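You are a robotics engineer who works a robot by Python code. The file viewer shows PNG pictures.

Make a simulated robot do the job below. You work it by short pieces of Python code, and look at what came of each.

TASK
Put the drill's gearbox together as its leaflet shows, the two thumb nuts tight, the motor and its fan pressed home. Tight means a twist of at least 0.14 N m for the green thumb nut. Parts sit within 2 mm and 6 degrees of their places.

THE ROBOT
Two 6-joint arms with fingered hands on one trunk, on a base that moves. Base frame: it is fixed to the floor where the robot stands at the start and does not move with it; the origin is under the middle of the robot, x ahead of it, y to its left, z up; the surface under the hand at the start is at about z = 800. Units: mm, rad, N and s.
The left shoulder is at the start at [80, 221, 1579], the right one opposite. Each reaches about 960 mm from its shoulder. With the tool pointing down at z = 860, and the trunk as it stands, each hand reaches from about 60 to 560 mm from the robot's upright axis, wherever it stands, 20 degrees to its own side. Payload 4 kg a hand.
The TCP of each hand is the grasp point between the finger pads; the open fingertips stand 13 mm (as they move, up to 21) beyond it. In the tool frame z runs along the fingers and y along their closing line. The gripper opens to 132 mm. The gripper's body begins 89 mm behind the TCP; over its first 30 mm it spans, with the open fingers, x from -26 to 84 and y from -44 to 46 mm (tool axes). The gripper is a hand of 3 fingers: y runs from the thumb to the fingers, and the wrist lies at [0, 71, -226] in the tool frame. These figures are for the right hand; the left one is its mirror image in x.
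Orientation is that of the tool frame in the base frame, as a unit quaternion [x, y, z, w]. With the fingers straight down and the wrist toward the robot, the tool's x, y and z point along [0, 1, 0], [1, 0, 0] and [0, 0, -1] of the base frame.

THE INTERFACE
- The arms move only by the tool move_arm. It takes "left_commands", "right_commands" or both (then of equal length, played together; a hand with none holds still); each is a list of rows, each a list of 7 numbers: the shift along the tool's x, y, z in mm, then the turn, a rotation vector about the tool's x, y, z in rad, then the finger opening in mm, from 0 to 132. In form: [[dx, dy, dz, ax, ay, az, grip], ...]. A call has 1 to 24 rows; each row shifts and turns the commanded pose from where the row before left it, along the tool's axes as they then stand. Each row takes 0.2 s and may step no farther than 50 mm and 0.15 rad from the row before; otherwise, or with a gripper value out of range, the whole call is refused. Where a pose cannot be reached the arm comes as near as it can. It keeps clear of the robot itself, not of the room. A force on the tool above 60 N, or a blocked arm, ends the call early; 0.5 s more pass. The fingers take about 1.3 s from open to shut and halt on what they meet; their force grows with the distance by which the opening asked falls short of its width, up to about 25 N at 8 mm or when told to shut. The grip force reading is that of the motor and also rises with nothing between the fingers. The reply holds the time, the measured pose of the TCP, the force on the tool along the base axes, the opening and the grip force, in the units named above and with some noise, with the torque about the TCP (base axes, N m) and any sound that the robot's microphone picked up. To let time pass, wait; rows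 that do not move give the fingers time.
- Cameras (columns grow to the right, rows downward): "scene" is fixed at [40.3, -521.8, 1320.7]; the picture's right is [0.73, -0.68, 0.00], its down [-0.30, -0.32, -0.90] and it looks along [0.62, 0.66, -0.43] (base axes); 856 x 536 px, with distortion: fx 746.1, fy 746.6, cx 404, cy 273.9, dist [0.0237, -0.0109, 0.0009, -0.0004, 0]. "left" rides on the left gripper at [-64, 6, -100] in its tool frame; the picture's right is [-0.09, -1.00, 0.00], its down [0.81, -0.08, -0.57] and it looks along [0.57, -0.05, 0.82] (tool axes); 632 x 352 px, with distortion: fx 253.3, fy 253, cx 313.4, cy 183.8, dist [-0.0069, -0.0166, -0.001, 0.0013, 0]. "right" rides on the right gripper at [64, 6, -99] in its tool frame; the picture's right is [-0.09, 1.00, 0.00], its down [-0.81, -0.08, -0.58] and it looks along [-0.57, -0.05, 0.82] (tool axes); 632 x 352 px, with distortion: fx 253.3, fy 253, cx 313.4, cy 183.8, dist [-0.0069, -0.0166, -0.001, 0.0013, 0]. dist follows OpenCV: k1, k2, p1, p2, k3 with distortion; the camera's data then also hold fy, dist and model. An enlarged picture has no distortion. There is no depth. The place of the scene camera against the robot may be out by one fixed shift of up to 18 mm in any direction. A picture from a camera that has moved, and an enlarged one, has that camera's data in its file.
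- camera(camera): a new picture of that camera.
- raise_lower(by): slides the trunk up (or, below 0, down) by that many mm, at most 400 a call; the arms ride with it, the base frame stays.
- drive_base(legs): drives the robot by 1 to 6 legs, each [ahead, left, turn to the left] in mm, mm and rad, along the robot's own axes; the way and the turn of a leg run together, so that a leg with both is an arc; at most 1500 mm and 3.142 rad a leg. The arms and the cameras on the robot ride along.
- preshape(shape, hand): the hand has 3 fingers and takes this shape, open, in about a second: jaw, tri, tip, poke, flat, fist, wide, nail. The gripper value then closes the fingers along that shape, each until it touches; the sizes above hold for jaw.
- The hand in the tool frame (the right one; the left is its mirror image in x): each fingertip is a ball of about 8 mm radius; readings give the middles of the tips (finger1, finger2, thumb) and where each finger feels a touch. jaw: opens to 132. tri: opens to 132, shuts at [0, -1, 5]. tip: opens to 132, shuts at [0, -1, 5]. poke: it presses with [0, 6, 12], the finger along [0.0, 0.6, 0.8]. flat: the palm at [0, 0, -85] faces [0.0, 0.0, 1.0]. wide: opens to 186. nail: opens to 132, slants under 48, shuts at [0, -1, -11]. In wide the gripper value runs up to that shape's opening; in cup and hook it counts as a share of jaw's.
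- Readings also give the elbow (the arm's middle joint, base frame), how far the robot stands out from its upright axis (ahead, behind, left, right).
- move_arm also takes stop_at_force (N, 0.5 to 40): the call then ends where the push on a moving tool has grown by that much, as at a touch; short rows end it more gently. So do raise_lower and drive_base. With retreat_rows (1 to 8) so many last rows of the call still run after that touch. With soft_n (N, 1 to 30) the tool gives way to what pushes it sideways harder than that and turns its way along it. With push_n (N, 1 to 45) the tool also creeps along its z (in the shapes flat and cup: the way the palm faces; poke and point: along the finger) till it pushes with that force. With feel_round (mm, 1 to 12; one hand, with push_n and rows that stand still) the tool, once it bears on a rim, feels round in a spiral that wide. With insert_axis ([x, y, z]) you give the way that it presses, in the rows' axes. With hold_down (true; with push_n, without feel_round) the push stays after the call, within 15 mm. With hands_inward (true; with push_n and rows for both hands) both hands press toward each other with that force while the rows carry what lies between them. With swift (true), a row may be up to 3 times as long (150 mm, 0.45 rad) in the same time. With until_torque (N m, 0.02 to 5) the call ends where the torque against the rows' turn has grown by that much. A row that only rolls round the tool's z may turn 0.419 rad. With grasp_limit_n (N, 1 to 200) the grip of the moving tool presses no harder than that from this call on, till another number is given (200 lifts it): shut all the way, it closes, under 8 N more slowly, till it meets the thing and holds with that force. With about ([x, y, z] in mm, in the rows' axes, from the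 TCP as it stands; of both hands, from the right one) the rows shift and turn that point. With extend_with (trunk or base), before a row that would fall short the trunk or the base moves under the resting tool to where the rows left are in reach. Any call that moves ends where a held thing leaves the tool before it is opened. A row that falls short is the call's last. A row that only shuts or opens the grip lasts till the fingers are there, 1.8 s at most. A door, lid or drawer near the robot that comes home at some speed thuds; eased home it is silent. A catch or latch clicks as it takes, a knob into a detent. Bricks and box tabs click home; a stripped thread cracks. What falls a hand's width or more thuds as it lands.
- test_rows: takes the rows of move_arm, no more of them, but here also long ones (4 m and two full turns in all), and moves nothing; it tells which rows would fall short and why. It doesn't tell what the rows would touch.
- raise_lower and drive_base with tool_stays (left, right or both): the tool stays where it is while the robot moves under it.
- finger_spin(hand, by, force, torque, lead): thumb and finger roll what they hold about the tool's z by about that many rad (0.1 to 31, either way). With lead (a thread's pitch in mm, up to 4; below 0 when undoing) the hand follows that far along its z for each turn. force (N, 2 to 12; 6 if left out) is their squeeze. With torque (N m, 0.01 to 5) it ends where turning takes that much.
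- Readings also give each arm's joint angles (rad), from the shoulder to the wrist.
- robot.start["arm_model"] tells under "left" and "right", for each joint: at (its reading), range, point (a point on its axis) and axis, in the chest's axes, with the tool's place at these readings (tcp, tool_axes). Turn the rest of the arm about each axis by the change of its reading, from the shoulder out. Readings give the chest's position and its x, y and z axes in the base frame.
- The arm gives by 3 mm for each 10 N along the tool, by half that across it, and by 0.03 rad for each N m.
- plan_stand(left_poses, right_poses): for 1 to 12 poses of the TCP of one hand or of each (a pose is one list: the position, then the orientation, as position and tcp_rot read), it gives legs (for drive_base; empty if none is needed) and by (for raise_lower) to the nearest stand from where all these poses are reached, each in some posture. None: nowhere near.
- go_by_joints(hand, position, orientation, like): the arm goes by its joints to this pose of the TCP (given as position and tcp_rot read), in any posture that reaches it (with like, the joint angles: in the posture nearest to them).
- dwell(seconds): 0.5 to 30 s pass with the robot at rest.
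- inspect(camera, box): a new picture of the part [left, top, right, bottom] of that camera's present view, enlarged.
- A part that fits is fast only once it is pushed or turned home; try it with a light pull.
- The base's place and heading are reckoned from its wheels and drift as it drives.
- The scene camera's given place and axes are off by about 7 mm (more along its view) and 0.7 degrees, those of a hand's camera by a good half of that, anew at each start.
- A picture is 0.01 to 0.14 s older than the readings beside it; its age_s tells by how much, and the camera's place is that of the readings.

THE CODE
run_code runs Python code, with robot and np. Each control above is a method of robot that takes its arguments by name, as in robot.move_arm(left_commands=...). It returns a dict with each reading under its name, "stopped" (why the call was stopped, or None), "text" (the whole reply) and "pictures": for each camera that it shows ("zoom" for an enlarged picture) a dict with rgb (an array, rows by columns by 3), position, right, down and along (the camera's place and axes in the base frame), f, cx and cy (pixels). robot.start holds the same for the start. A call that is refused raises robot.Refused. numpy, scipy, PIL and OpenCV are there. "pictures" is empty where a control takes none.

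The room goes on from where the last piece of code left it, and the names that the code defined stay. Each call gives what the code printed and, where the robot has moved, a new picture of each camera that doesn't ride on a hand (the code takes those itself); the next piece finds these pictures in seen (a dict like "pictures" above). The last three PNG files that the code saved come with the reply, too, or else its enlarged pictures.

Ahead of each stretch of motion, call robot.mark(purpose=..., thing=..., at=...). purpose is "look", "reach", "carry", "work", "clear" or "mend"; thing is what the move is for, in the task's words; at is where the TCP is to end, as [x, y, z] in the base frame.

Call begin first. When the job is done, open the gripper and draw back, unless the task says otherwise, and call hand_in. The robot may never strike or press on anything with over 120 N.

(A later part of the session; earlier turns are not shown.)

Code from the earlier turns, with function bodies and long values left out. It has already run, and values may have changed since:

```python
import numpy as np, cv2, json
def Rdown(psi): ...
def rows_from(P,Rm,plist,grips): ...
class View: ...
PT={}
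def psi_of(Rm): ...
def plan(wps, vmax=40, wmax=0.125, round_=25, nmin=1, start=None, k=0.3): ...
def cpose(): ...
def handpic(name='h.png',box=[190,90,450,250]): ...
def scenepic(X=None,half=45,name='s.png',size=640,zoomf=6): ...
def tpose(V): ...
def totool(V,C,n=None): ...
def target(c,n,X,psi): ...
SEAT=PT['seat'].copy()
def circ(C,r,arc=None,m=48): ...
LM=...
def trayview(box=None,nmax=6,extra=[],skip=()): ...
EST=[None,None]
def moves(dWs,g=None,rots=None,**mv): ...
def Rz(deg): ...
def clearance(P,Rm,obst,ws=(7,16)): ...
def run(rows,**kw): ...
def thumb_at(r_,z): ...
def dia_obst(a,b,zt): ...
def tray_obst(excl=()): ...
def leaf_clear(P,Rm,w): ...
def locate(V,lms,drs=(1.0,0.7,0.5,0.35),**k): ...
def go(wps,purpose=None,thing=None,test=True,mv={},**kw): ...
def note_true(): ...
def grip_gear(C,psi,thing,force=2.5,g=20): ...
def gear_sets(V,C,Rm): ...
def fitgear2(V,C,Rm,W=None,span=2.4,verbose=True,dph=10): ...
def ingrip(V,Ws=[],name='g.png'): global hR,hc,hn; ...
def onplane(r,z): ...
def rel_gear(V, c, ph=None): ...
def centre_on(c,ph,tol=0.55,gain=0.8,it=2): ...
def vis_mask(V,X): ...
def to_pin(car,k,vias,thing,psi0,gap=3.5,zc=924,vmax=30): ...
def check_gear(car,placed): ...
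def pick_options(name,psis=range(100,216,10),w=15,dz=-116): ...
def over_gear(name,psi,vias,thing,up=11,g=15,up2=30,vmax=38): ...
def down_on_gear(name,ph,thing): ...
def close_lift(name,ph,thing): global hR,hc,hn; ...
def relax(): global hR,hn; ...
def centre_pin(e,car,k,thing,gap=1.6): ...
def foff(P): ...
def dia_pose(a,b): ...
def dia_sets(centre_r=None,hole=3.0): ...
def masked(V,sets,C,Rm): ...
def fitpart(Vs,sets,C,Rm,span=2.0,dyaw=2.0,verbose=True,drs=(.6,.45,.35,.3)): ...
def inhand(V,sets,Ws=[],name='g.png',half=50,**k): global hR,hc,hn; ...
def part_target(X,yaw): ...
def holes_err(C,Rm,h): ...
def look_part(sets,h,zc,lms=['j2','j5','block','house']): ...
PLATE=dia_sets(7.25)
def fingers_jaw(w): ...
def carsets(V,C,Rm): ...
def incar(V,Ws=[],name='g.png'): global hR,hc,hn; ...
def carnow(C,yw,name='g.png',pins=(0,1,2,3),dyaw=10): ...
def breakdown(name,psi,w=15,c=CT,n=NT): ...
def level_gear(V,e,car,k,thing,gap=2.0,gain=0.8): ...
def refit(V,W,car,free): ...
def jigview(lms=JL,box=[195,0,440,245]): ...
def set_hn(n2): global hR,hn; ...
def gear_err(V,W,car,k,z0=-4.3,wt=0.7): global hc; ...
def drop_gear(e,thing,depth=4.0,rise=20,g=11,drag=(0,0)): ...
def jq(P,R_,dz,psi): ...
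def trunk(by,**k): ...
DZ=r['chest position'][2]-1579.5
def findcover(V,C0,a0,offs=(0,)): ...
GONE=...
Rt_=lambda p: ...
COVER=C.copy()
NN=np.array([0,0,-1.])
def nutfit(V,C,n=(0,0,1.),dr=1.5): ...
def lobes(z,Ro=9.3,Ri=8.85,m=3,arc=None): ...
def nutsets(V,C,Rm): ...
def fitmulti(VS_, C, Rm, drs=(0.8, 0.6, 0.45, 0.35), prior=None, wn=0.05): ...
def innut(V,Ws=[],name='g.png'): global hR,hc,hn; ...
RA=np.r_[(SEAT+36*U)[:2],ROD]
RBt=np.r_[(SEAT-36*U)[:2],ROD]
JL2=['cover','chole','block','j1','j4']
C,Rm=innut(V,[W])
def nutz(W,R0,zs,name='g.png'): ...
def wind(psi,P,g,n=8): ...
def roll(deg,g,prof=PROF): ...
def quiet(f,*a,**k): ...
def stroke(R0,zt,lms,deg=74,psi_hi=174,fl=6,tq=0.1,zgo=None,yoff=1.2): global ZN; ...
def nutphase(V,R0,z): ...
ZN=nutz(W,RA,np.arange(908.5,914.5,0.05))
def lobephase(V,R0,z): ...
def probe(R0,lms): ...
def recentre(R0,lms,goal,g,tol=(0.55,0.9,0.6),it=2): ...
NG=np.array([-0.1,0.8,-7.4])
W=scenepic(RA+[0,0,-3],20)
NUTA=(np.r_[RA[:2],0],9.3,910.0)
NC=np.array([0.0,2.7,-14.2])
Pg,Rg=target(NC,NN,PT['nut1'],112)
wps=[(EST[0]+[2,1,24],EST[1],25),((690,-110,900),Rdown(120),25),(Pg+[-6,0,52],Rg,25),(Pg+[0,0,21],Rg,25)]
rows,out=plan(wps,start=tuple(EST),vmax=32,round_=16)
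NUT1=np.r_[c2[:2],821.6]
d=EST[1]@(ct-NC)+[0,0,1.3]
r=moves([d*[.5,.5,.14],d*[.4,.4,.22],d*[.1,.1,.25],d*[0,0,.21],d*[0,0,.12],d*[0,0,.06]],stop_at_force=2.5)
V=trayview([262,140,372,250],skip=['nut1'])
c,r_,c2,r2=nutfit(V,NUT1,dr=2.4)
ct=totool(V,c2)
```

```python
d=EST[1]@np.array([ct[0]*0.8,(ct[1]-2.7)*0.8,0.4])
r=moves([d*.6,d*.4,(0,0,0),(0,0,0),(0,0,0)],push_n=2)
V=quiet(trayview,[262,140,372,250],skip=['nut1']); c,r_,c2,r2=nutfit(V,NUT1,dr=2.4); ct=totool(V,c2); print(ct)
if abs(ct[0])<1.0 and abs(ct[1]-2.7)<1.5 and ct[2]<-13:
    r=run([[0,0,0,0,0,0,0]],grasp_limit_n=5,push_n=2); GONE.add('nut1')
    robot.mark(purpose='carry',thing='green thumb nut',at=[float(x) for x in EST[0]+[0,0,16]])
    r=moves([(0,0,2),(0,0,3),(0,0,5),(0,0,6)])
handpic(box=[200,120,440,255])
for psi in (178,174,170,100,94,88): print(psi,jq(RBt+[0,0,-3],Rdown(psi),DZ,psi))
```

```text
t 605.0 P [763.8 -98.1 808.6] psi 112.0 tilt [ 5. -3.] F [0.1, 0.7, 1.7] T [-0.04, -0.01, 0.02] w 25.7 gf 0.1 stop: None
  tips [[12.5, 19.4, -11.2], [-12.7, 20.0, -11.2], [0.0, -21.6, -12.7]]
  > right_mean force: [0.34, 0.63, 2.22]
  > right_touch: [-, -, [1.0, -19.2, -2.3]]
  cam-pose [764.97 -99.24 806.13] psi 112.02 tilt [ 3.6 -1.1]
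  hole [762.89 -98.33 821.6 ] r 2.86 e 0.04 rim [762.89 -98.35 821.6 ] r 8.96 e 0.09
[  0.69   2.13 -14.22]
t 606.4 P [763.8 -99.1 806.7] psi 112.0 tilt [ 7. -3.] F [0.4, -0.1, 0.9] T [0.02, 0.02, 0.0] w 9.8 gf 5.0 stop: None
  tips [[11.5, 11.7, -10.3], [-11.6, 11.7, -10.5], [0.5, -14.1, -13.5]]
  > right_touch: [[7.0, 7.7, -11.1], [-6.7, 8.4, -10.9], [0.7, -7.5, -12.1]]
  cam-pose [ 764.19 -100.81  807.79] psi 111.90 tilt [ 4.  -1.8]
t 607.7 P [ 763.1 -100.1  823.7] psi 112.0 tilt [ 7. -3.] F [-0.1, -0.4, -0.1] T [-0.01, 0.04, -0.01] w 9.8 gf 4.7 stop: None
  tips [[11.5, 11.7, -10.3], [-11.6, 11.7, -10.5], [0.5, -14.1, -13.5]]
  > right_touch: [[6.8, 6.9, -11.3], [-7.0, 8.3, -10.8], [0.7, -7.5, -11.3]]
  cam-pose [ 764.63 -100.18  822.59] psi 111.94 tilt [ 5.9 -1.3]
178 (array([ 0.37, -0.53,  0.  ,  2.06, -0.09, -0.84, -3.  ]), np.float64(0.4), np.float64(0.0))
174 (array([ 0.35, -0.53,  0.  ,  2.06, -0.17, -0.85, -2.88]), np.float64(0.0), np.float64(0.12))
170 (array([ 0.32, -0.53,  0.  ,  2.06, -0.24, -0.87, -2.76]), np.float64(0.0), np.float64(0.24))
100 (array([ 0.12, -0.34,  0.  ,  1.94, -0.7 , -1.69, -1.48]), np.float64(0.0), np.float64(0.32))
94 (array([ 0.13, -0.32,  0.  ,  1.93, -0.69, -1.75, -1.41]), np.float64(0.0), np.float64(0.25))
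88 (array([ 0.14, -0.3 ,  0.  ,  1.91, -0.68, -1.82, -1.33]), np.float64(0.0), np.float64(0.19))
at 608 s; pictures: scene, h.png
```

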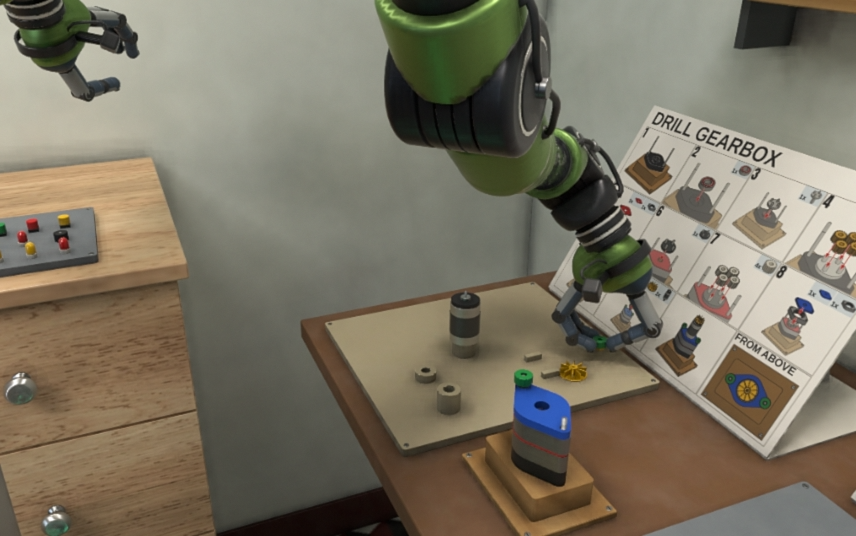

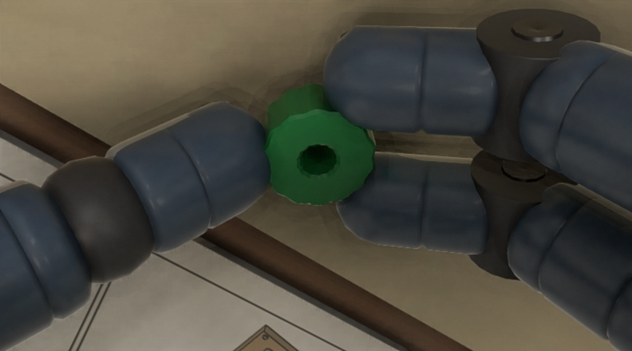

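```python
hc=np.array([-0.2,2.2,-15.0]); hR=EST[1].T@Rz(0); set_hn([0,0.02,-1])
Rg=Rdown(170); Pg=RBt+[0,0,12.6+7]-Rg@hc
wps=[((745,-108,868),Rdown(120),0),((600,-190,928),Rdown(160),0),((Pg[0]+2,Pg[1],926),Rg,0),(Pg-[2.5,0,0],Rg,0)]
r=go(wps,'carry','green thumb nut',vmax=28,round_=14)
JL3=['cover','chole','block','j2','j5','j1','j4']
V=jigview(JL3); W=scenepic(RBt+[0,0,8],24); handpic()
C,Rm=innut(V,[W]); print('top vs rod',C-RBt,'bottom vs rod',C-12.6*Rm[:,2]-RBt)
```

```text
right hand would fall short: row 13, 14, 15 (row 13: the arm would meet the robot's body; short by 17.0 mm and 0.035 rad; the last pose is in reach with the trunk moved by 50.0 mm; with extend_with the robot looks for a place from which the rows are in reach)
right fingertips at the last pose, as now bent (base frame): [[505.0, -226.0, 925.0], [509.0, -203.0, 925.0], [533.0, -219.0, 927.0]]
Traceback (most recent call last):
  File "code225", line 4, in <module>
    r=go(wps,'carry','green thumb nut',vmax=28,round_=14)
  File "code83", line 8, in go
    if not t.startswith('every row'): print(t); raise RuntimeError('reach')
                                                ^^^^^^^^^^^^^^^^^^^^^^^^^^^
RuntimeError: reach
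at 608 s; pictures: scene
```

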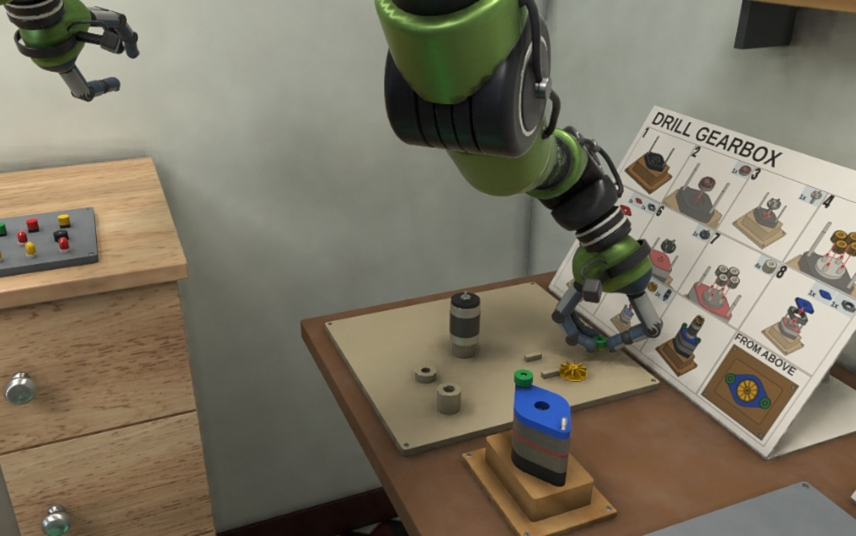

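```python
P0,R0_=cpose()
for psi in (165,160,155,150,145,140):
    res=[]
    for z in (926,914,903,896):
        rows=rows_from(P0,R0_,[(np.array([620,-180,925.]),Rdown(140)),(np.r_[RBt[:2]+[1,0],z],Rdown(psi))],[0,0])
        t=robot.test_rows(right_commands=rows)['text'].split('\n')[0]; res.append('ok' if t.startswith('every') else t[t.find('short by'):t.find('short by')+18])
    print(psi,res)
for psi in (90,84,78,72):
    rows=rows_from(P0,R0_,[(np.array([620,-180,925.]),Rdown(120)),(np.r_[RBt[:2],905],Rdown(psi))],[0,0]); print(psi,robot.test_rows(right_commands=rows)['text'].split('\n')[0][:120])
```

```text
165 ['short by 14.0 mm a', 'short by 14.0 mm a', 'short by 15.0 mm a', 'short by 13.0 mm a']
160 ['short by 5.0 mm an', 'short by 5.0 mm an', 'short by 5.0 mm an', 'short by 5.0 mm an']
155 ['ok', 'ok', 'ok', 'ok']
150 ['ok', 'ok', 'ok', 'ok']
145 ['ok', 'ok', 'ok', 'ok']
140 ['ok', 'ok', 'ok', 'ok']
90 every row is in reach
84 every row is in reach
78 every row is in reach
72 every row is in reach
at 608 s; pictures: scene
```

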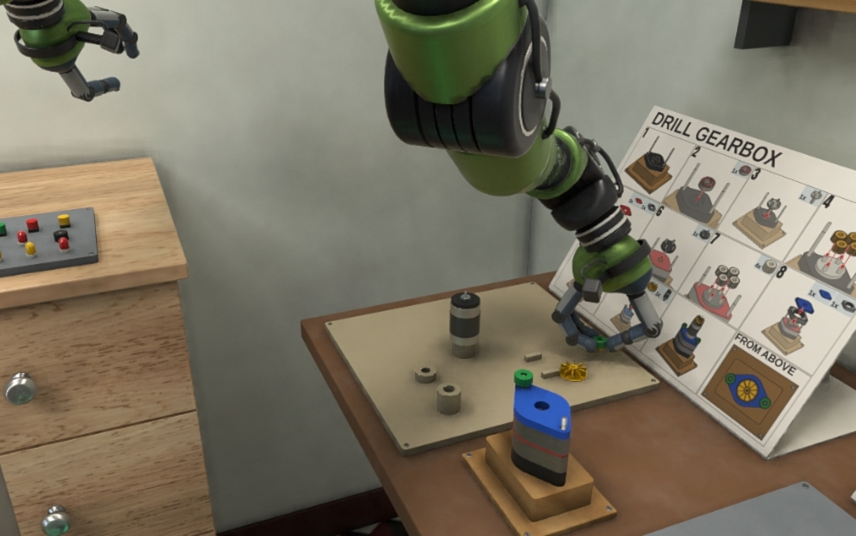

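```python
Rg=Rdown(151); Pg=RBt+[0,0,12.6+7]-Rg@hc
wps=[((745,-108,868),Rdown(118),0),((600,-190,928),Rdown(144),0),((Pg[0]+2,Pg[1],926),Rg,0),(Pg-[2.0,0,0],Rg,0)]
r=go(wps,'carry','green thumb nut',vmax=28,round_=14)
JL3=['cover','chole','block','j2','j5','j1','j4']
V=jigview(JL3); W=scenepic(RBt+[0,0,8],24); handpic()
C,Rm=innut(V,[W]); print('top vs rod',C-RBt,'bottom vs rod',C-12.6*Rm[:,2]-RBt)
```

```text
t 611.2 P [ 518.2 -216.3  913.7] psi 150.8 tilt [-8. -2.] F [-0.1, 0.0, -0.1] T [-0.01, 0.02, 0.0] w 10.3 gf 5.0 stop: None
  tips [[11.5, 11.7, -10.3], [-11.8, 11.6, -12.4], [0.5, -14.1, -13.5]]
  > right_touch: [[6.9, 6.9, -11.3], [-7.2, 7.8, -11.5], [0.7, -7.6, -13.2]]
  cam-pose [ 519.57 -217.71  913.81] psi 150.77 tilt [-4.8 -4.4]
  locate dv [3.44 5.95 4.23 0.2  1.53 0.79] inl [(29, 41), (8, 8), (10, 46), (16, 24), (18, 24), (5, 17), (3, 6)]
  true [ 519.59 -216.07  913.84] psi 150.76
  nut [ 517.98 -213.47  927.46] axis [-81.  29. 996.] inl (62, 116) in hand [ -1.41   2.69 -13.63] [  19.   87. -996.]
top vs rod [ 0.33  3.16 19.21] bottom vs rod [1.35 2.79 6.66]
at 611 s; pictures: scene, s.png, h.png, g.png
```

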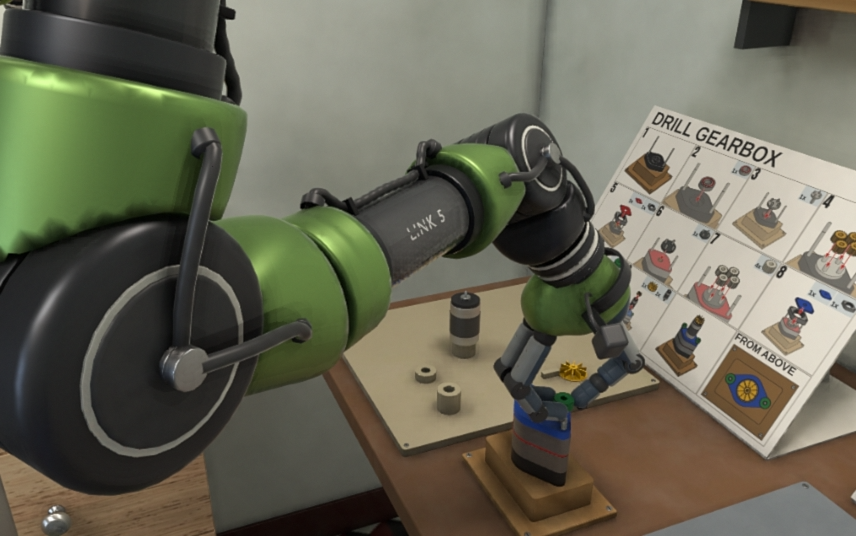

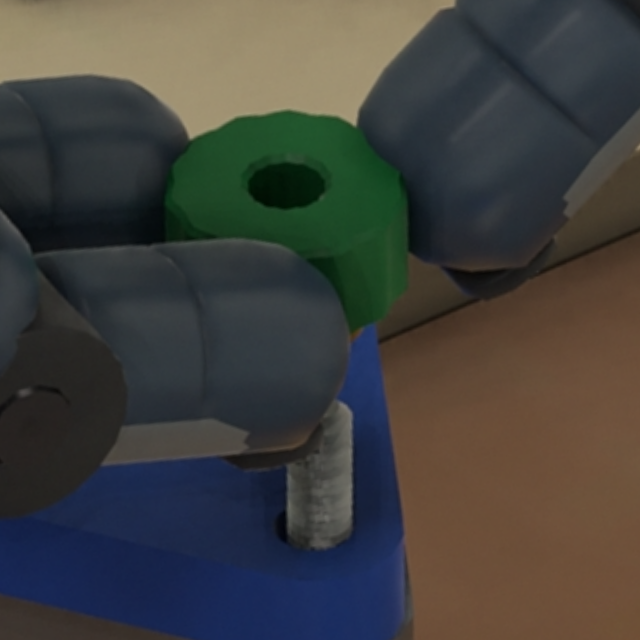

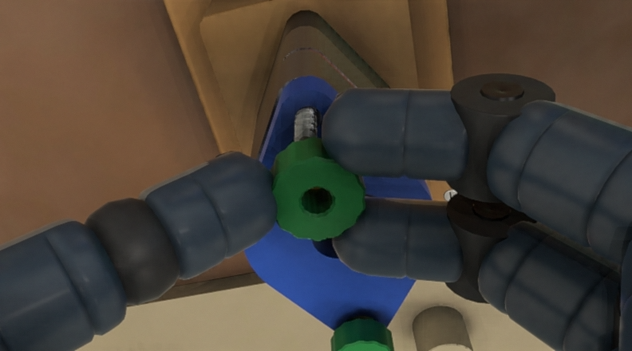

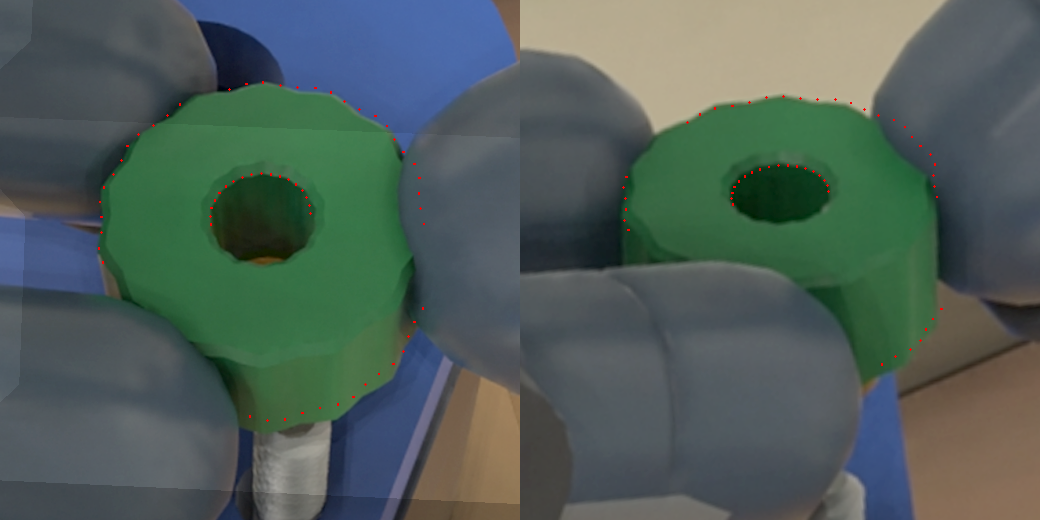

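```python
def nutsets(V,C,Rm):
    o=Rm.T@(V.pose()[0]-C); t=o[:2]/np.linalg.norm(o[:2]); out=[]
    P,N=lobes(-0.3,Ro=9.22,Ri=8.83,m=2); m=(P[:,:2]@t)<2.5; out.append((P[m],N[m],None,0))
    P,N=lobes(-8.5,Ro=9.22,Ri=8.83,m=2); m=(P[:,:2]@t)>2.5; out.append((P[m],N[m],None,0))
    P,N=circ((0,0,-0.5),2.8,m=32); m=(P[:,:2]@t)<0.5; out.append((P[m],N[m],None,0))
    if V.cam=='scene':
        P,N=circ((0,0,-12.5),5.8,m=48); m=(P[:,:2]@t)>4; out.append((P[m],N[m],None,0))
    return masked(V,out,C,Rm)
Wc=View('scene'); Wc.grab3(np.r_[SEAT[:2],897],48,dz=14)
Cc,Rc=fitpart([Wc],PLATE,COVER,Rz(69.1),span=0.9,dyaw=1.5)
print('nut A check'); Ca,Ra,n1,n2=fitmulti([(Wc,nutsets)],np.r_[RA[:2],910],Rz(14)); print(Ca-RA,Ra[:,2],n1,n2)
V=View('right').grab([150,0,480,260]); locate(V,['block','j2','j5','j1','j4']); EST[:]=tpose(V); print(EST[0])
Cc,Rc=fitpart([V],PLATE,COVER,Rz(69.1),span=0.9,dyaw=1.5)
C,Rm=innut(V,[W]); print('top vs rod',C-RBt,'bottom vs rod',C-12.6*Rm[:,2]-RBt)
```

```text
fit [ -0.68   0.16 896.98] axis [   8.    5. 1000.] yaw 69.2 inl 45 / 93
nut A check
[11.57  7.67 -7.76] [ 0.03 -0.2   0.98] 2 65
  locate dv [1.41 1.82 0.41 1.37 1.11 0.76] inl [(31, 43), (19, 24), (20, 24), (15, 17), (0, 3)]
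[ 518.94 -215.82  913.73]
  fit [ -0.68  -0.03 897.62] axis [   5.    7. 1000.] yaw 69.1 inl 57 / 118
  nut [ 516.91 -214.11  928.48] axis [-37.  -1. 999.] inl (90, 121) in hand [ -0.46   2.55 -14.76] [  23.   28. -999.]
top vs rod [-0.74  2.53 20.23] bottom vs rod [-0.27  2.54  7.64]
at 611 s; pictures: g.png
```

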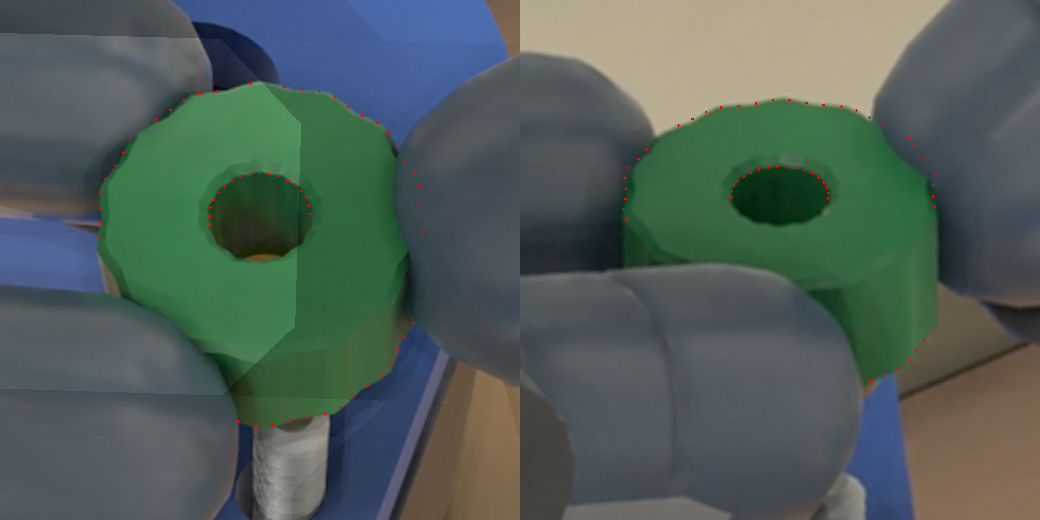

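```python
COVER=np.r_[SEAT[:2]+[-0.68,0.05],897.3]
LM['cover']=(COVER+PLATE[0][0]@Rz(69.15).T,PLATE[0][1]@Rz(69.15).T,None,0); LM['chole']=circ(COVER,7.25,m=32)+(None,0)
d=np.array([0.4,-2.4,-5.6]); robot.mark(purpose='carry',thing='green thumb nut',at=[float(x) for x in EST[0]+d])
r=moves([d*[.5,.5,.3],d*[.4,.4,.4],d*[.1,.1,.3]])
V=jigview(JL3,[170,0,460,250]); W=scenepic(RBt+[0,0,6],24)
C,Rm=innut(V,[W]); print('top vs rod',C-RBt,'bottom vs rod',C-12.6*Rm[:,2]-RBt)
```

```text
t 612.2 P [ 520.5 -219.5  908.6] psi 150.8 tilt [-8. -2.] F [-0.2, 1.2, -0.4] T [0.0, 0.02, 0.01] w 10.3 gf 4.8 stop: None
  tips [[11.5, 11.7, -10.3], [-11.8, 11.6, -12.4], [0.5, -14.1, -13.5]]
  > right_touch: [[7.0, 7.0, -10.9], [-7.0, 7.8, -12.2], [1.3, -7.2, -13.3]]
  cam-pose [ 520.01 -220.62  907.57] psi 150.63 tilt [-5.1 -3.6]
  locate dv [-0.88  1.6  -0.63  1.43  1.    0.12] inl [(35, 41), (16, 21), (22, 37), (20, 24), (20, 24), (3, 3), (2, 5)]
  true [ 519.25 -218.9   908.09] psi 150.72
  nut [ 516.97 -217.43  923.38] axis [-44.  10. 999.] inl (87, 120) in hand [ -0.14   2.63 -15.31] [  15.   38. -999.]
top vs rod [-0.68 -0.8  15.13] bottom vs rod [-0.12 -0.92  2.54]
at 612 s; pictures: scene, s.png, g.png
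```

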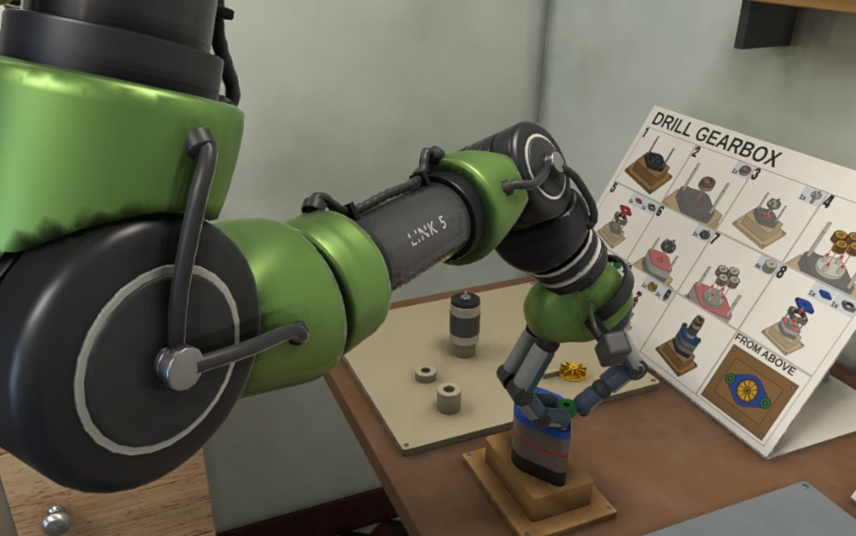

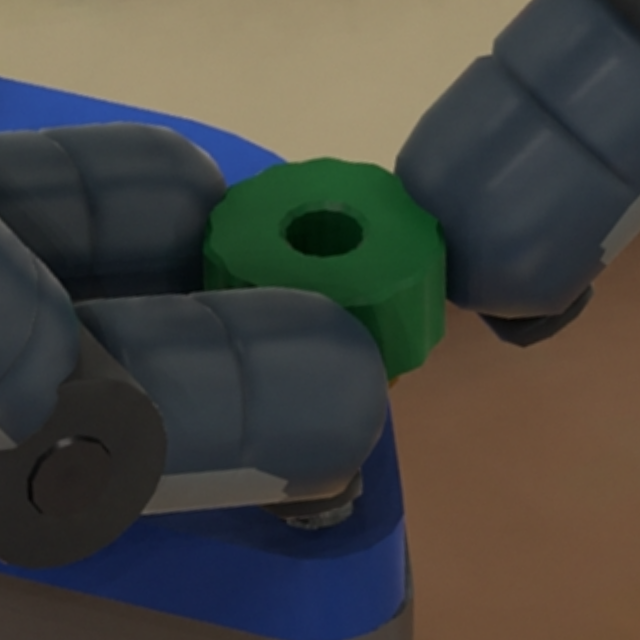

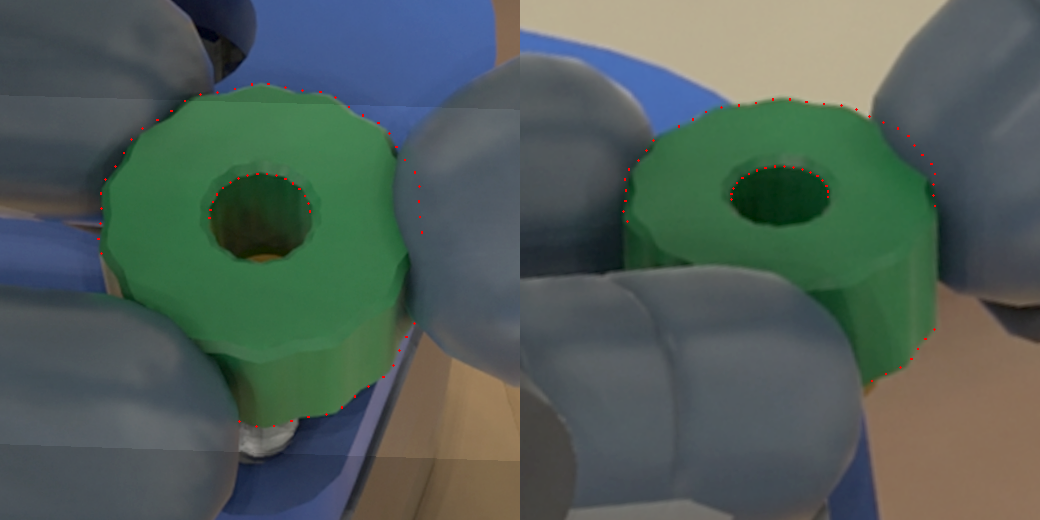

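```python
robot.mark(purpose='carry',thing='green thumb nut',at=[float(x) for x in EST[0]+[0.2,0.8,-10]])
r=moves([(0.15,0.45,-0.3),(0.1,0.35,-0.6),(0,0,-0.8),(0,0,-0.8),(0,0,-0.6),(0,0,-0.6),(0,0,-0.4)]+[(0,0,0)]*5,push_n=2)
V=jigview(JL3,[170,0,460,250]); W=scenepic(RBt+[0,0,2],24)
C,Rm=innut(V,[W]); print('top vs rod',C-RBt,'bottom vs rod',C-12.6*Rm[:,2]-RBt)
```

```text
t 614.7 P [ 519.6 -218.9  897.7] psi 150.8 tilt [-8. -2.] F [0.4, 0.9, 1.0] T [0.02, 0.04, 0.0] w 10.2 gf 5.0 stop: None
  tips [[12.3, 10.9, -9.9], [-11.8, 11.5, -10.9], [0.5, -14.1, -13.5]]
  > right_mean force: [0.11, 0.83, 1.08]
  > right_touch: [[6.6, 5.6, -10.7], [-6.2, 7.7, -10.4], [0.3, -6.3, -12.7]]
  cam-pose [ 519.84 -219.09  897.87] psi 150.61 tilt [-5.6 -1.7]
  locate dv [-2.46  1.37 -2.15  0.51 -0.16  0.09] inl [(32, 36), (24, 26), (21, 36), (23, 24), (18, 24), (3, 5), (0, 0)]
  true [ 519.4  -218.59  897.84] psi 150.76
  nut [ 517.58 -216.62  913.47] axis [  9.  32. 999.] inl (82, 121) in hand [ -0.8    2.47 -15.64] [  -31.     3. -1000.]
top vs rod [-0.06  0.01  5.22] bottom vs rod [-0.18 -0.39 -7.37]
at 615 s; pictures: scene, s.png, g.png
```

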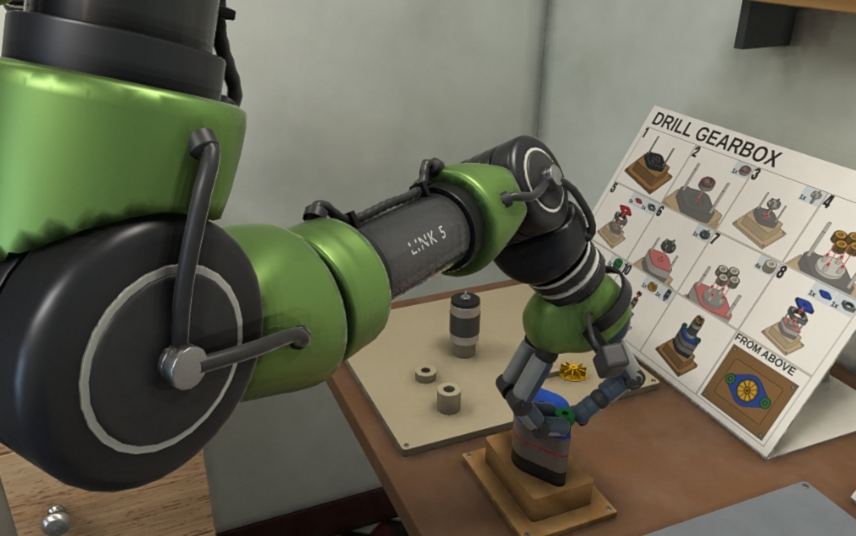

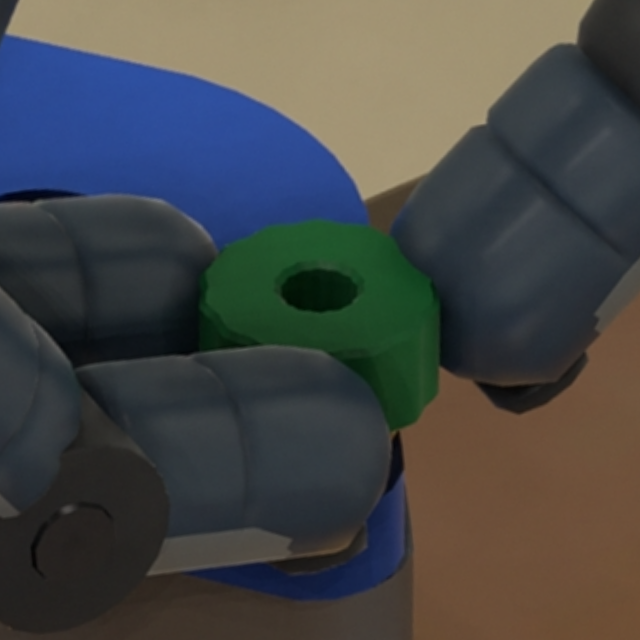

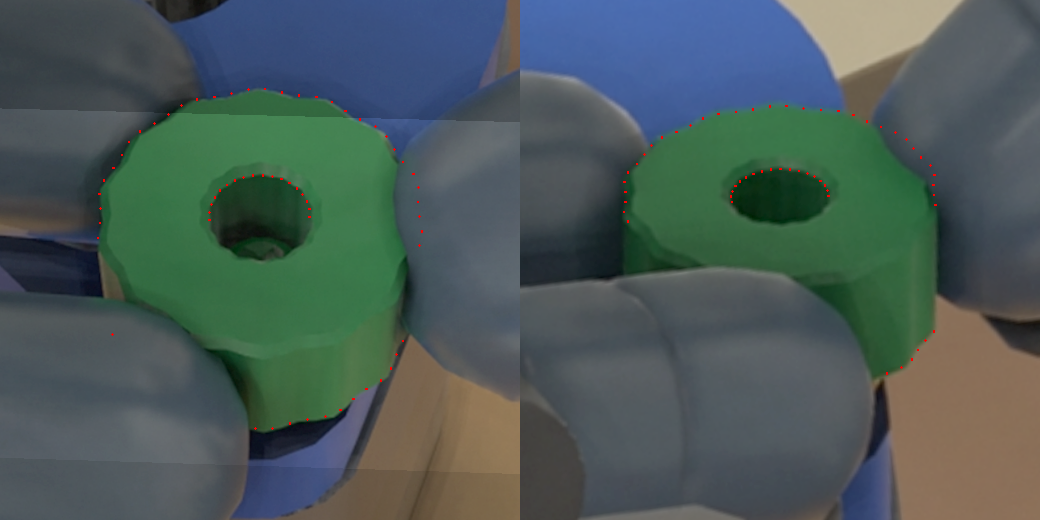

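```python
robot.mark(purpose='work',thing='green thumb nut',at=[float(x) for x in RBt+[0,0,-4]])
pf=np.array([.06,.1,.115,.115,.115,.115,.115,.115,.09,.06])
r=run([[0,0,0,0,0,float(np.radians(72)*f),0] for f in pf],about=[-0.5,2.5,0],push_n=1.5)
V=jigview(JL3,[170,0,460,250]); W=scenepic(RBt+[0,0,2],24); ZN=nutz(W,RBt,np.arange(908.5,914.5,0.05)); print(totool(V,np.r_[RBt[:2],ZN])); handpic()
```

```text
t 617.2 P [ 516.8 -219.4  897.9] psi 79.0 tilt [-8. -1.] F [1.5, -0.4, 0.2] T [0.06, 0.03, 0.01] w 9.9 gf 5.5 stop: None
  tips [[12.3, 10.9, -9.9], [-12.1, 13.1, -10.1], [0.5, -14.1, -13.5]]
  > right_touch: [[7.3, 6.2, -10.8], [-6.5, 9.3, -11.1], [-0.4, -7.0, -12.1]]
  cam-pose [ 517.29 -220.61  897.76] psi 79.11 tilt [-11.4   0.9]
  locate dv [-0.2   3.28 -0.1   0.63 -1.52 -0.82] inl [(25, 30), (5, 16), (33, 42), (22, 24), (16, 24), (0, 0), (0, 0)]
  true [ 515.93 -219.18  897.54] psi 79.23
  nut top 913.15 phase 21 score 1.99
[ -1.23   2.69 -15.63]
at 617 s; pictures: scene, s.png, g.png, h.png
```

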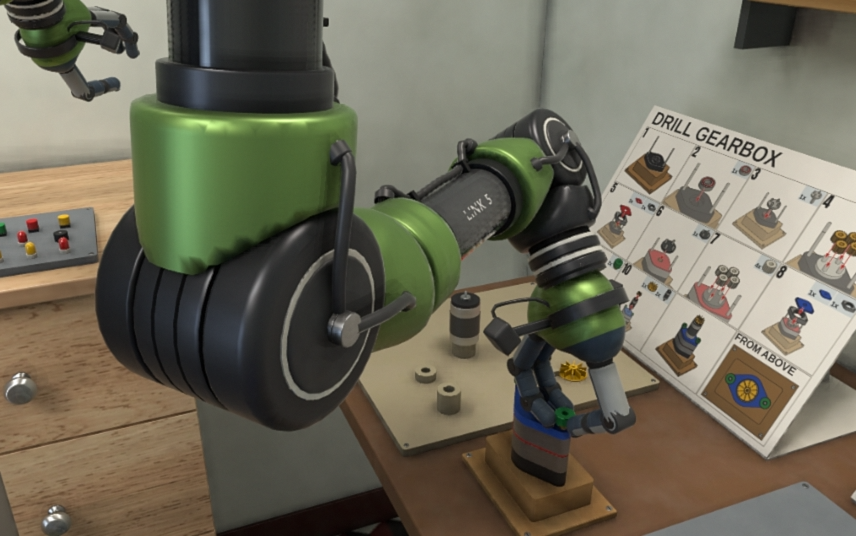

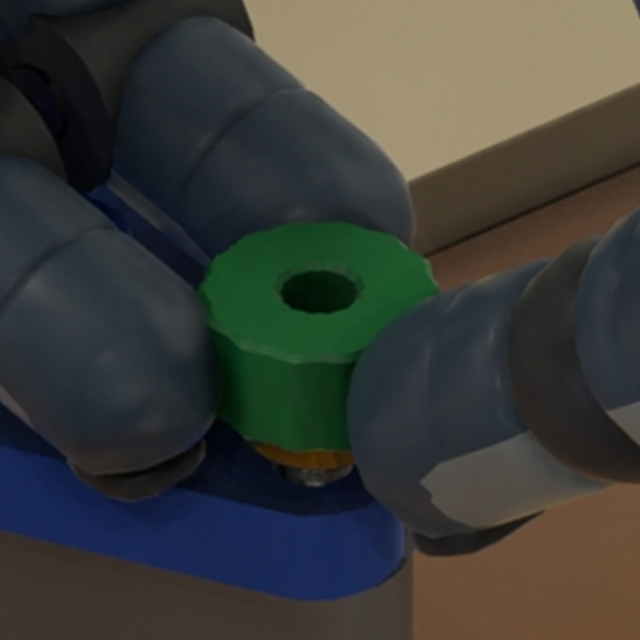

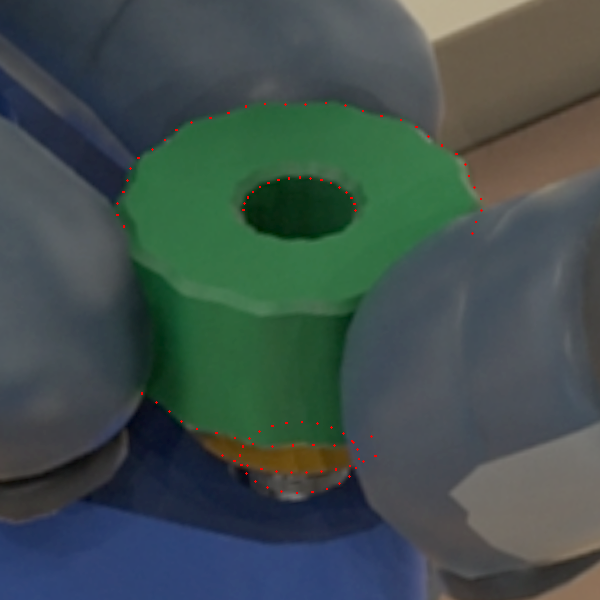

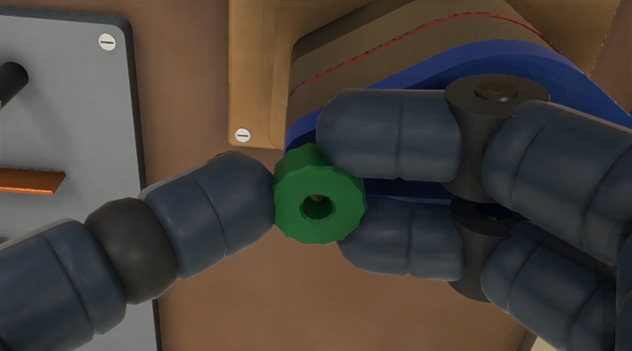

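```python
def stroke2(R0,lms,deg=74,psi_hi=151,fl=8,tq=0.1,NG=np.array([-0.1,0.5,-7.0]),gain=0.6,turn=True):
    global ZN
    P0,R0_=EST; psi=psi_of(R0_); back=psi_hi-psi
    Pg=np.r_[R0[:2],ZN]-0.5*(Rdown(psi)+Rdown(psi_hi))@NG; d=(Pg-P0)*gain
    rows=[[0,0,0,0,0,0,19]]+roll(-back,19); a=R0_.T@d*[1,1,0.5]; rows[1][:3]=[float(x) for x in a]; rows[-1][2]=float(a[2])
    r=quiet(run,rows); V=quiet(jigview,lms,[170,0,460,250]); c0=totool(V,np.r_[R0[:2],ZN]); e=c0-NG
    if abs(e[0])>1.8 or abs(e[1])>2.4 or e[2]>1.6 or e[2]<-2.5:
        d=EST[1]@e*0.85; quiet(moves,[d*.6,d*.4],g=19); V=quiet(jigview,lms,[170,0,460,250]); print('   trimmed',np.round(c0,1)); c0=totool(V,np.r_[R0[:2],ZN])
    if not turn: print(c0); return r
    r=quiet(run,[[0,0,0,0,0,0,0]]+roll(deg,0),grasp_limit_n=fl,until_torque=tq)
    V=quiet(jigview,lms,[170,0,460,250]); W=View('scene'); W.grab3(R0,12,dz=8); z_=quiet(nutz,W,R0,np.arange(ZN-0.45,ZN+0.16,0.05)); ZN=z_
    print('t',r['clock'],'psi %.0f'%psi_of(EST[1]),'nut %.2f'%ZN,'start',np.round(c0,1),'end',np.round(totool(V,np.r_[R0[:2],ZN]),1),'F',r['right_contact_force'],'Tz',r['right_ft_torque'][2],'w',r['right_width'],r['stopped'],r['text'].split('chest axes')[1][82:])
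    return r
r=stroke2(RBt,JL3,gain=0.95)
for i in range(2):
    if r['stopped']: break
    r=stroke2(RBt,JL3)
```

```text
t 622.4 psi 77 nut 913.00 start [-0.6  1.2 -8. ] end [-0.8  0.7 -7.6] F [-2.9, -0.9, 1.4] Tz 0.06 w 8.1 None 
t 627.4 psi 77 nut 912.85 start [-0.1  1.3 -7.3] end [-0.6  0.7 -6.7] F [-3.0, -0.6, 0.4] Tz 0.05 w 7.3 None 
   trimmed [ 1.7  1.6 -6.9]
t 632.9 psi 77 nut 912.65 start [ 0.3  0.8 -6.7] end [-1.3 -0.1 -5.8] F [0.0, 3.4, 2.2] Tz 0.05 w 6.1 None
at 633 s; pictures: scene, g.png
```

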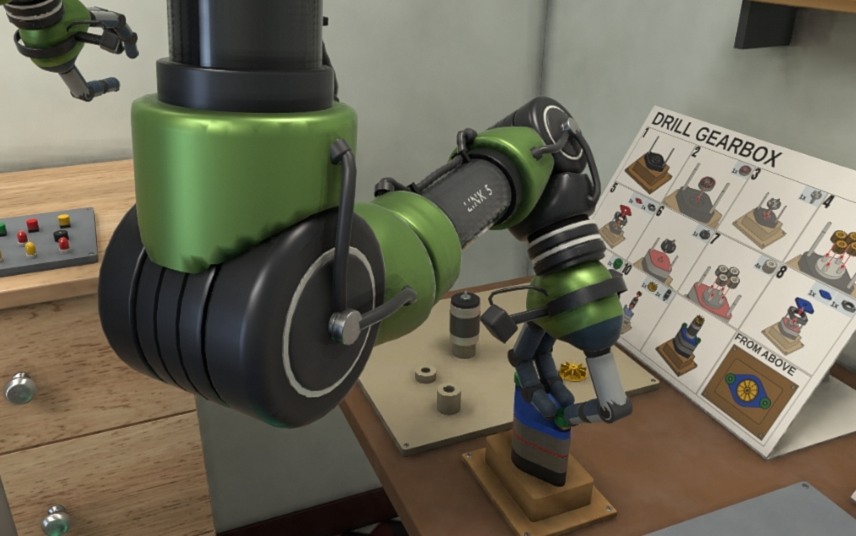

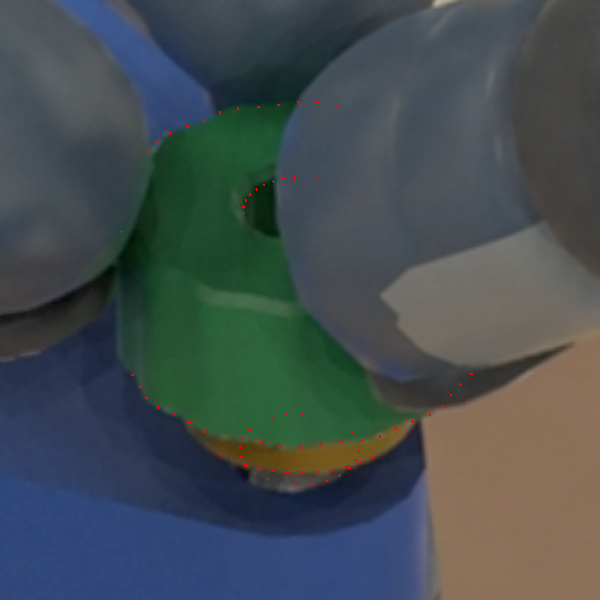

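```python
for i in range(8):
    r=stroke2(RBt,JL3,tq=0.13)
    if r['stopped'] or r['right_width']<3: break
```

```text
t 638.8 psi 77 nut 912.55 start [-0.5  1.4 -8.2] end [-0.7  1.6 -7.6] F [-2.9, 1.5, 1.4] Tz 0.01 w 8.6 None 
t 644.1 psi 78 nut 912.40 start [-0.2  1.1 -8. ] end [-0.1  0.4 -6.2] F [-2.8, -0.6, 1.9] Tz 0.01 w 6.8 None 
t 649.0 psi 77 nut 912.25 start [ 1.3  2.4 -6.9] end [ 1.4  1.6 -6. ] F [-0.2, -3.0, 2.8] Tz 0.0 w 4.7 None 
t 655.1 psi 77 nut 912.05 start [ 1.1  0.7 -7.6] end [ 0.8 -0.4 -7.6] F [2.5, -1.1, 3.2] Tz 0.03 w 7.7 None 
t 661.0 psi 77 nut 911.95 start [ 0.1  1.6 -7. ] end [ 0.3  0.3 -6.2] F [1.7, 0.5, 3.6] Tz -0.01 w 6.4 None 
t 665.8 psi 77 nut 911.70 start [ 1.  -0.1 -6.9] end [-0.5 -0.8 -6.6] F [2.4, 2.5, 1.4] Tz 0.01 w 7.6 None 
t 670.9 psi 77 nut 911.65 start [-0.9  1.3 -7. ] end [-0.9  1.2 -7. ] F [-3.5, 0.5, 1.1] Tz 0.01 w 5.9 None 
t 677.2 psi 77 nut 911.50 start [ 0.1  1.6 -7.8] end [-0.3  0.8 -6.7] F [-3.6, -0.4, 1.7] Tz 0.01 w 7.2 None
at 677 s; pictures: scene, g.png
```

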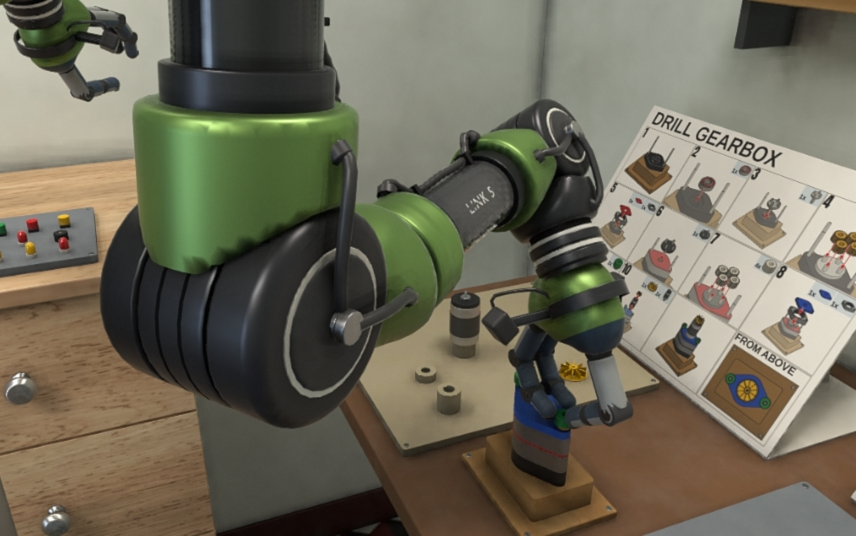

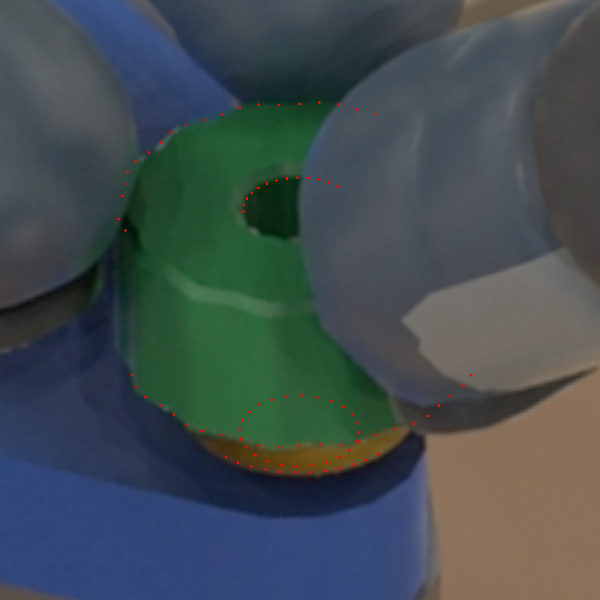

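```python
for i in range(9):
    r=stroke2(RBt,JL3,tq=0.12)
    if r['stopped'] or r['right_width']<3 or ZN<910.22: break
```

```text
t 683.0 psi 77 nut 911.35 start [ 0.9  2.2 -7.8] end [ 0.9  1.  -6.9] F [-0.5, -3.3, 3.3] Tz 0.04 w 6.4 None 
t 688.6 psi 77 nut 911.20 start [ 1.   1.7 -6.8] end [ 1.3  0.9 -5.7] F [0.1, -2.7, 1.8] Tz 0.02 w 5.4 None 
t 694.5 psi 77 nut 911.05 start [ 1.6  0.8 -7.7] end [ 1.2 -0.7 -7.5] F [2.3, -1.5, 2.8] Tz 0.0 w 8.4 None 
t 699.7 psi 77 nut 910.90 start [ 0.5  1.1 -8.1] end [ 0.5  0.2 -7.5] F [3.8, 0.0, -0.7] Tz 0.0 w 7.9 None 
t 705.2 psi 77 nut 910.75 start [ 0.7  0.4 -7.3] end [ 0.4  0.  -7.1] F [4.9, -1.0, 3.0] Tz 0.05 w 6.8 None 
t 711.6 psi 77 nut 910.60 start [-0.  -0.3 -8.2] end [-1.2 -0.6 -7.3] F [1.3, 2.8, 3.0] Tz 0.03 w 8.2 None 
t 717.4 psi 77 nut 910.45 start [-0.4  0.6 -7.6] end [-1.   0.4 -7.4] F [0.6, 2.4, 0.7] Tz 0.05 w 8.0 None 
t 722.5 psi 77 nut 910.25 start [-0.1  1.3 -7. ] end [-0.   0.7 -6.2] F [-0.7, -2.3, 3.7] Tz 0.03 w 6.7 None 
t 728.7 psi 77 nut 910.05 start [-0.4  1.6 -7.3] end [-0.3  0.4 -7.4] F [-2.5, -2.2, -0.7] Tz 0.01 w 6.6 None
at 729 s; pictures: scene, g.png
```

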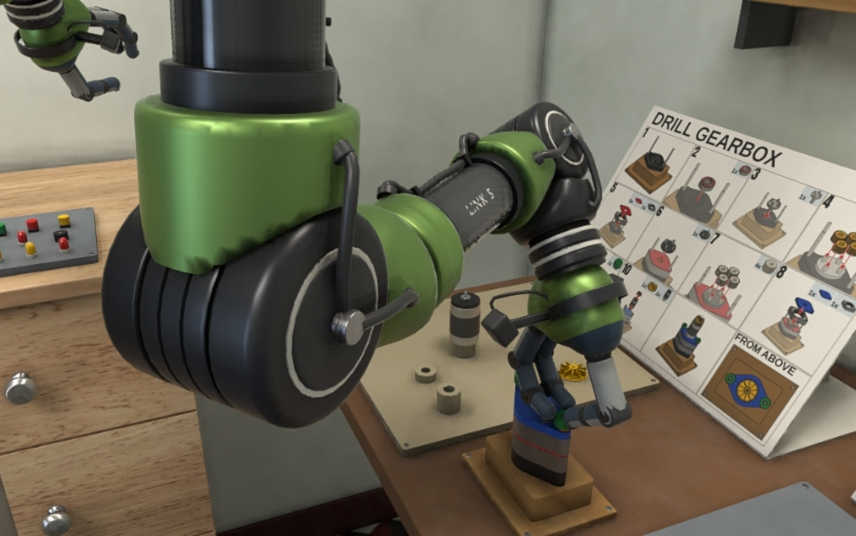

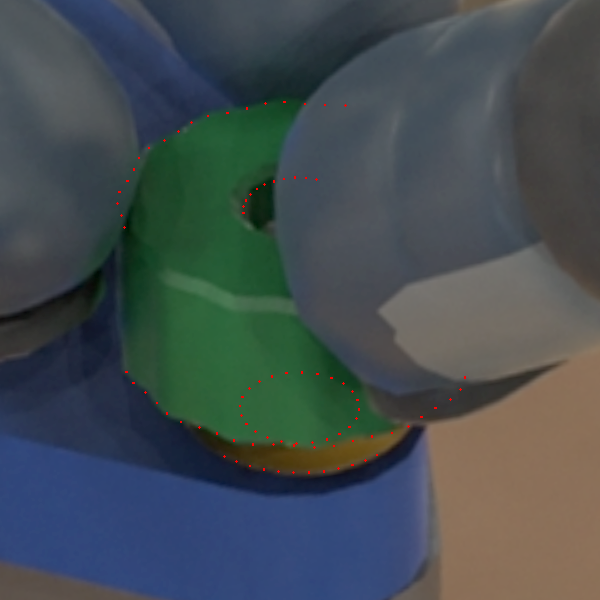

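```python
ZN=910.0; JB=[170,0,460,250]
r=stroke2(RBt,JL3,turn=False,NG=np.array([-0.1,0.6,-7.4])); V=recentre(RBt,JL3,np.array([-0.1,0.6,-7.4]),19,tol=(0.8,1.3,1.0),it=1)
r=quiet(run,[[0,0,0,0,0,0,0]],grasp_limit_n=22); V=probe(RBt,JL3)
for i in range(4):
    r=quiet(run,[[0,0,0,0,0,x,0] for x in (0.09,0.14,0.09)],about=[0,0.6,0],until_torque=0.15); V=probe(RBt,JL3); print('    ',r.get('right_touch'),r['text'].split('chest axes')[1][82:])
    if r['stopped'] or r['right_width']<3 or r['right_ft_torque'][2]>0.15: break
handpic(box=[250,110,390,230])
```

```text
[-0.01  2.06 -7.66]
  centred [ 0.02  0.86 -7.74]
psi 150.7 phase (13.4, 0.17, 67) ct [ 0.3 -0.1 -7.5] F [-1.5  1.6  2.3] Tz 0.011 w 7.6 18.5 [[12.0, 11.4, -10.9], [-12.2, 8.8, -9.6], [0.1, -13.0, -13.9]] None
psi 132.3 phase (20.5, 0.19, 59) ct [ 0.5 -0.3 -6.8] F [-2.   3.   4.2] Tz 0.002 w 6.2 22.5 [[11.2, 9.6, -10.0], [-11.8, 8.2, -9.7], [-0.1, -12.1, -14.6]] None
     [[6.2, 4.6, -3.1], [-6.8, 2.9, -4.3], [1.0, -8.8, -6.0]] 
psi 114.0 phase (3.0, 0.19, 55) ct [ 0.7 -0.3 -6.8] F [-1.3  4.1  2.5] Tz 0.023 w 5.5 22.0 [[11.2, 9.6, -10.0], [-12.1, 5.6, -10.8], [-0.1, -12.1, -14.6]] None
     [[6.3, 4.8, -2.7], [-7.2, 1.1, -4.2], [1.6, -9.7, -3.3]] 
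psi 95.5 phase (14.7, 0.17, 84) ct [ 0.2  0.3 -6.1] F [-0.7 -2.4  2.4] Tz -0.001 w 1.8 13.4 [[11.7, 7.6, -11.7], [-11.4, -0.8, -15.2], [-0.5, -11.5, -13.2]] None
     [[8.8, 3.8, -4.9], None, [1.1, -8.4, -4.4]]
at 737 s; pictures: scene, h.png
```

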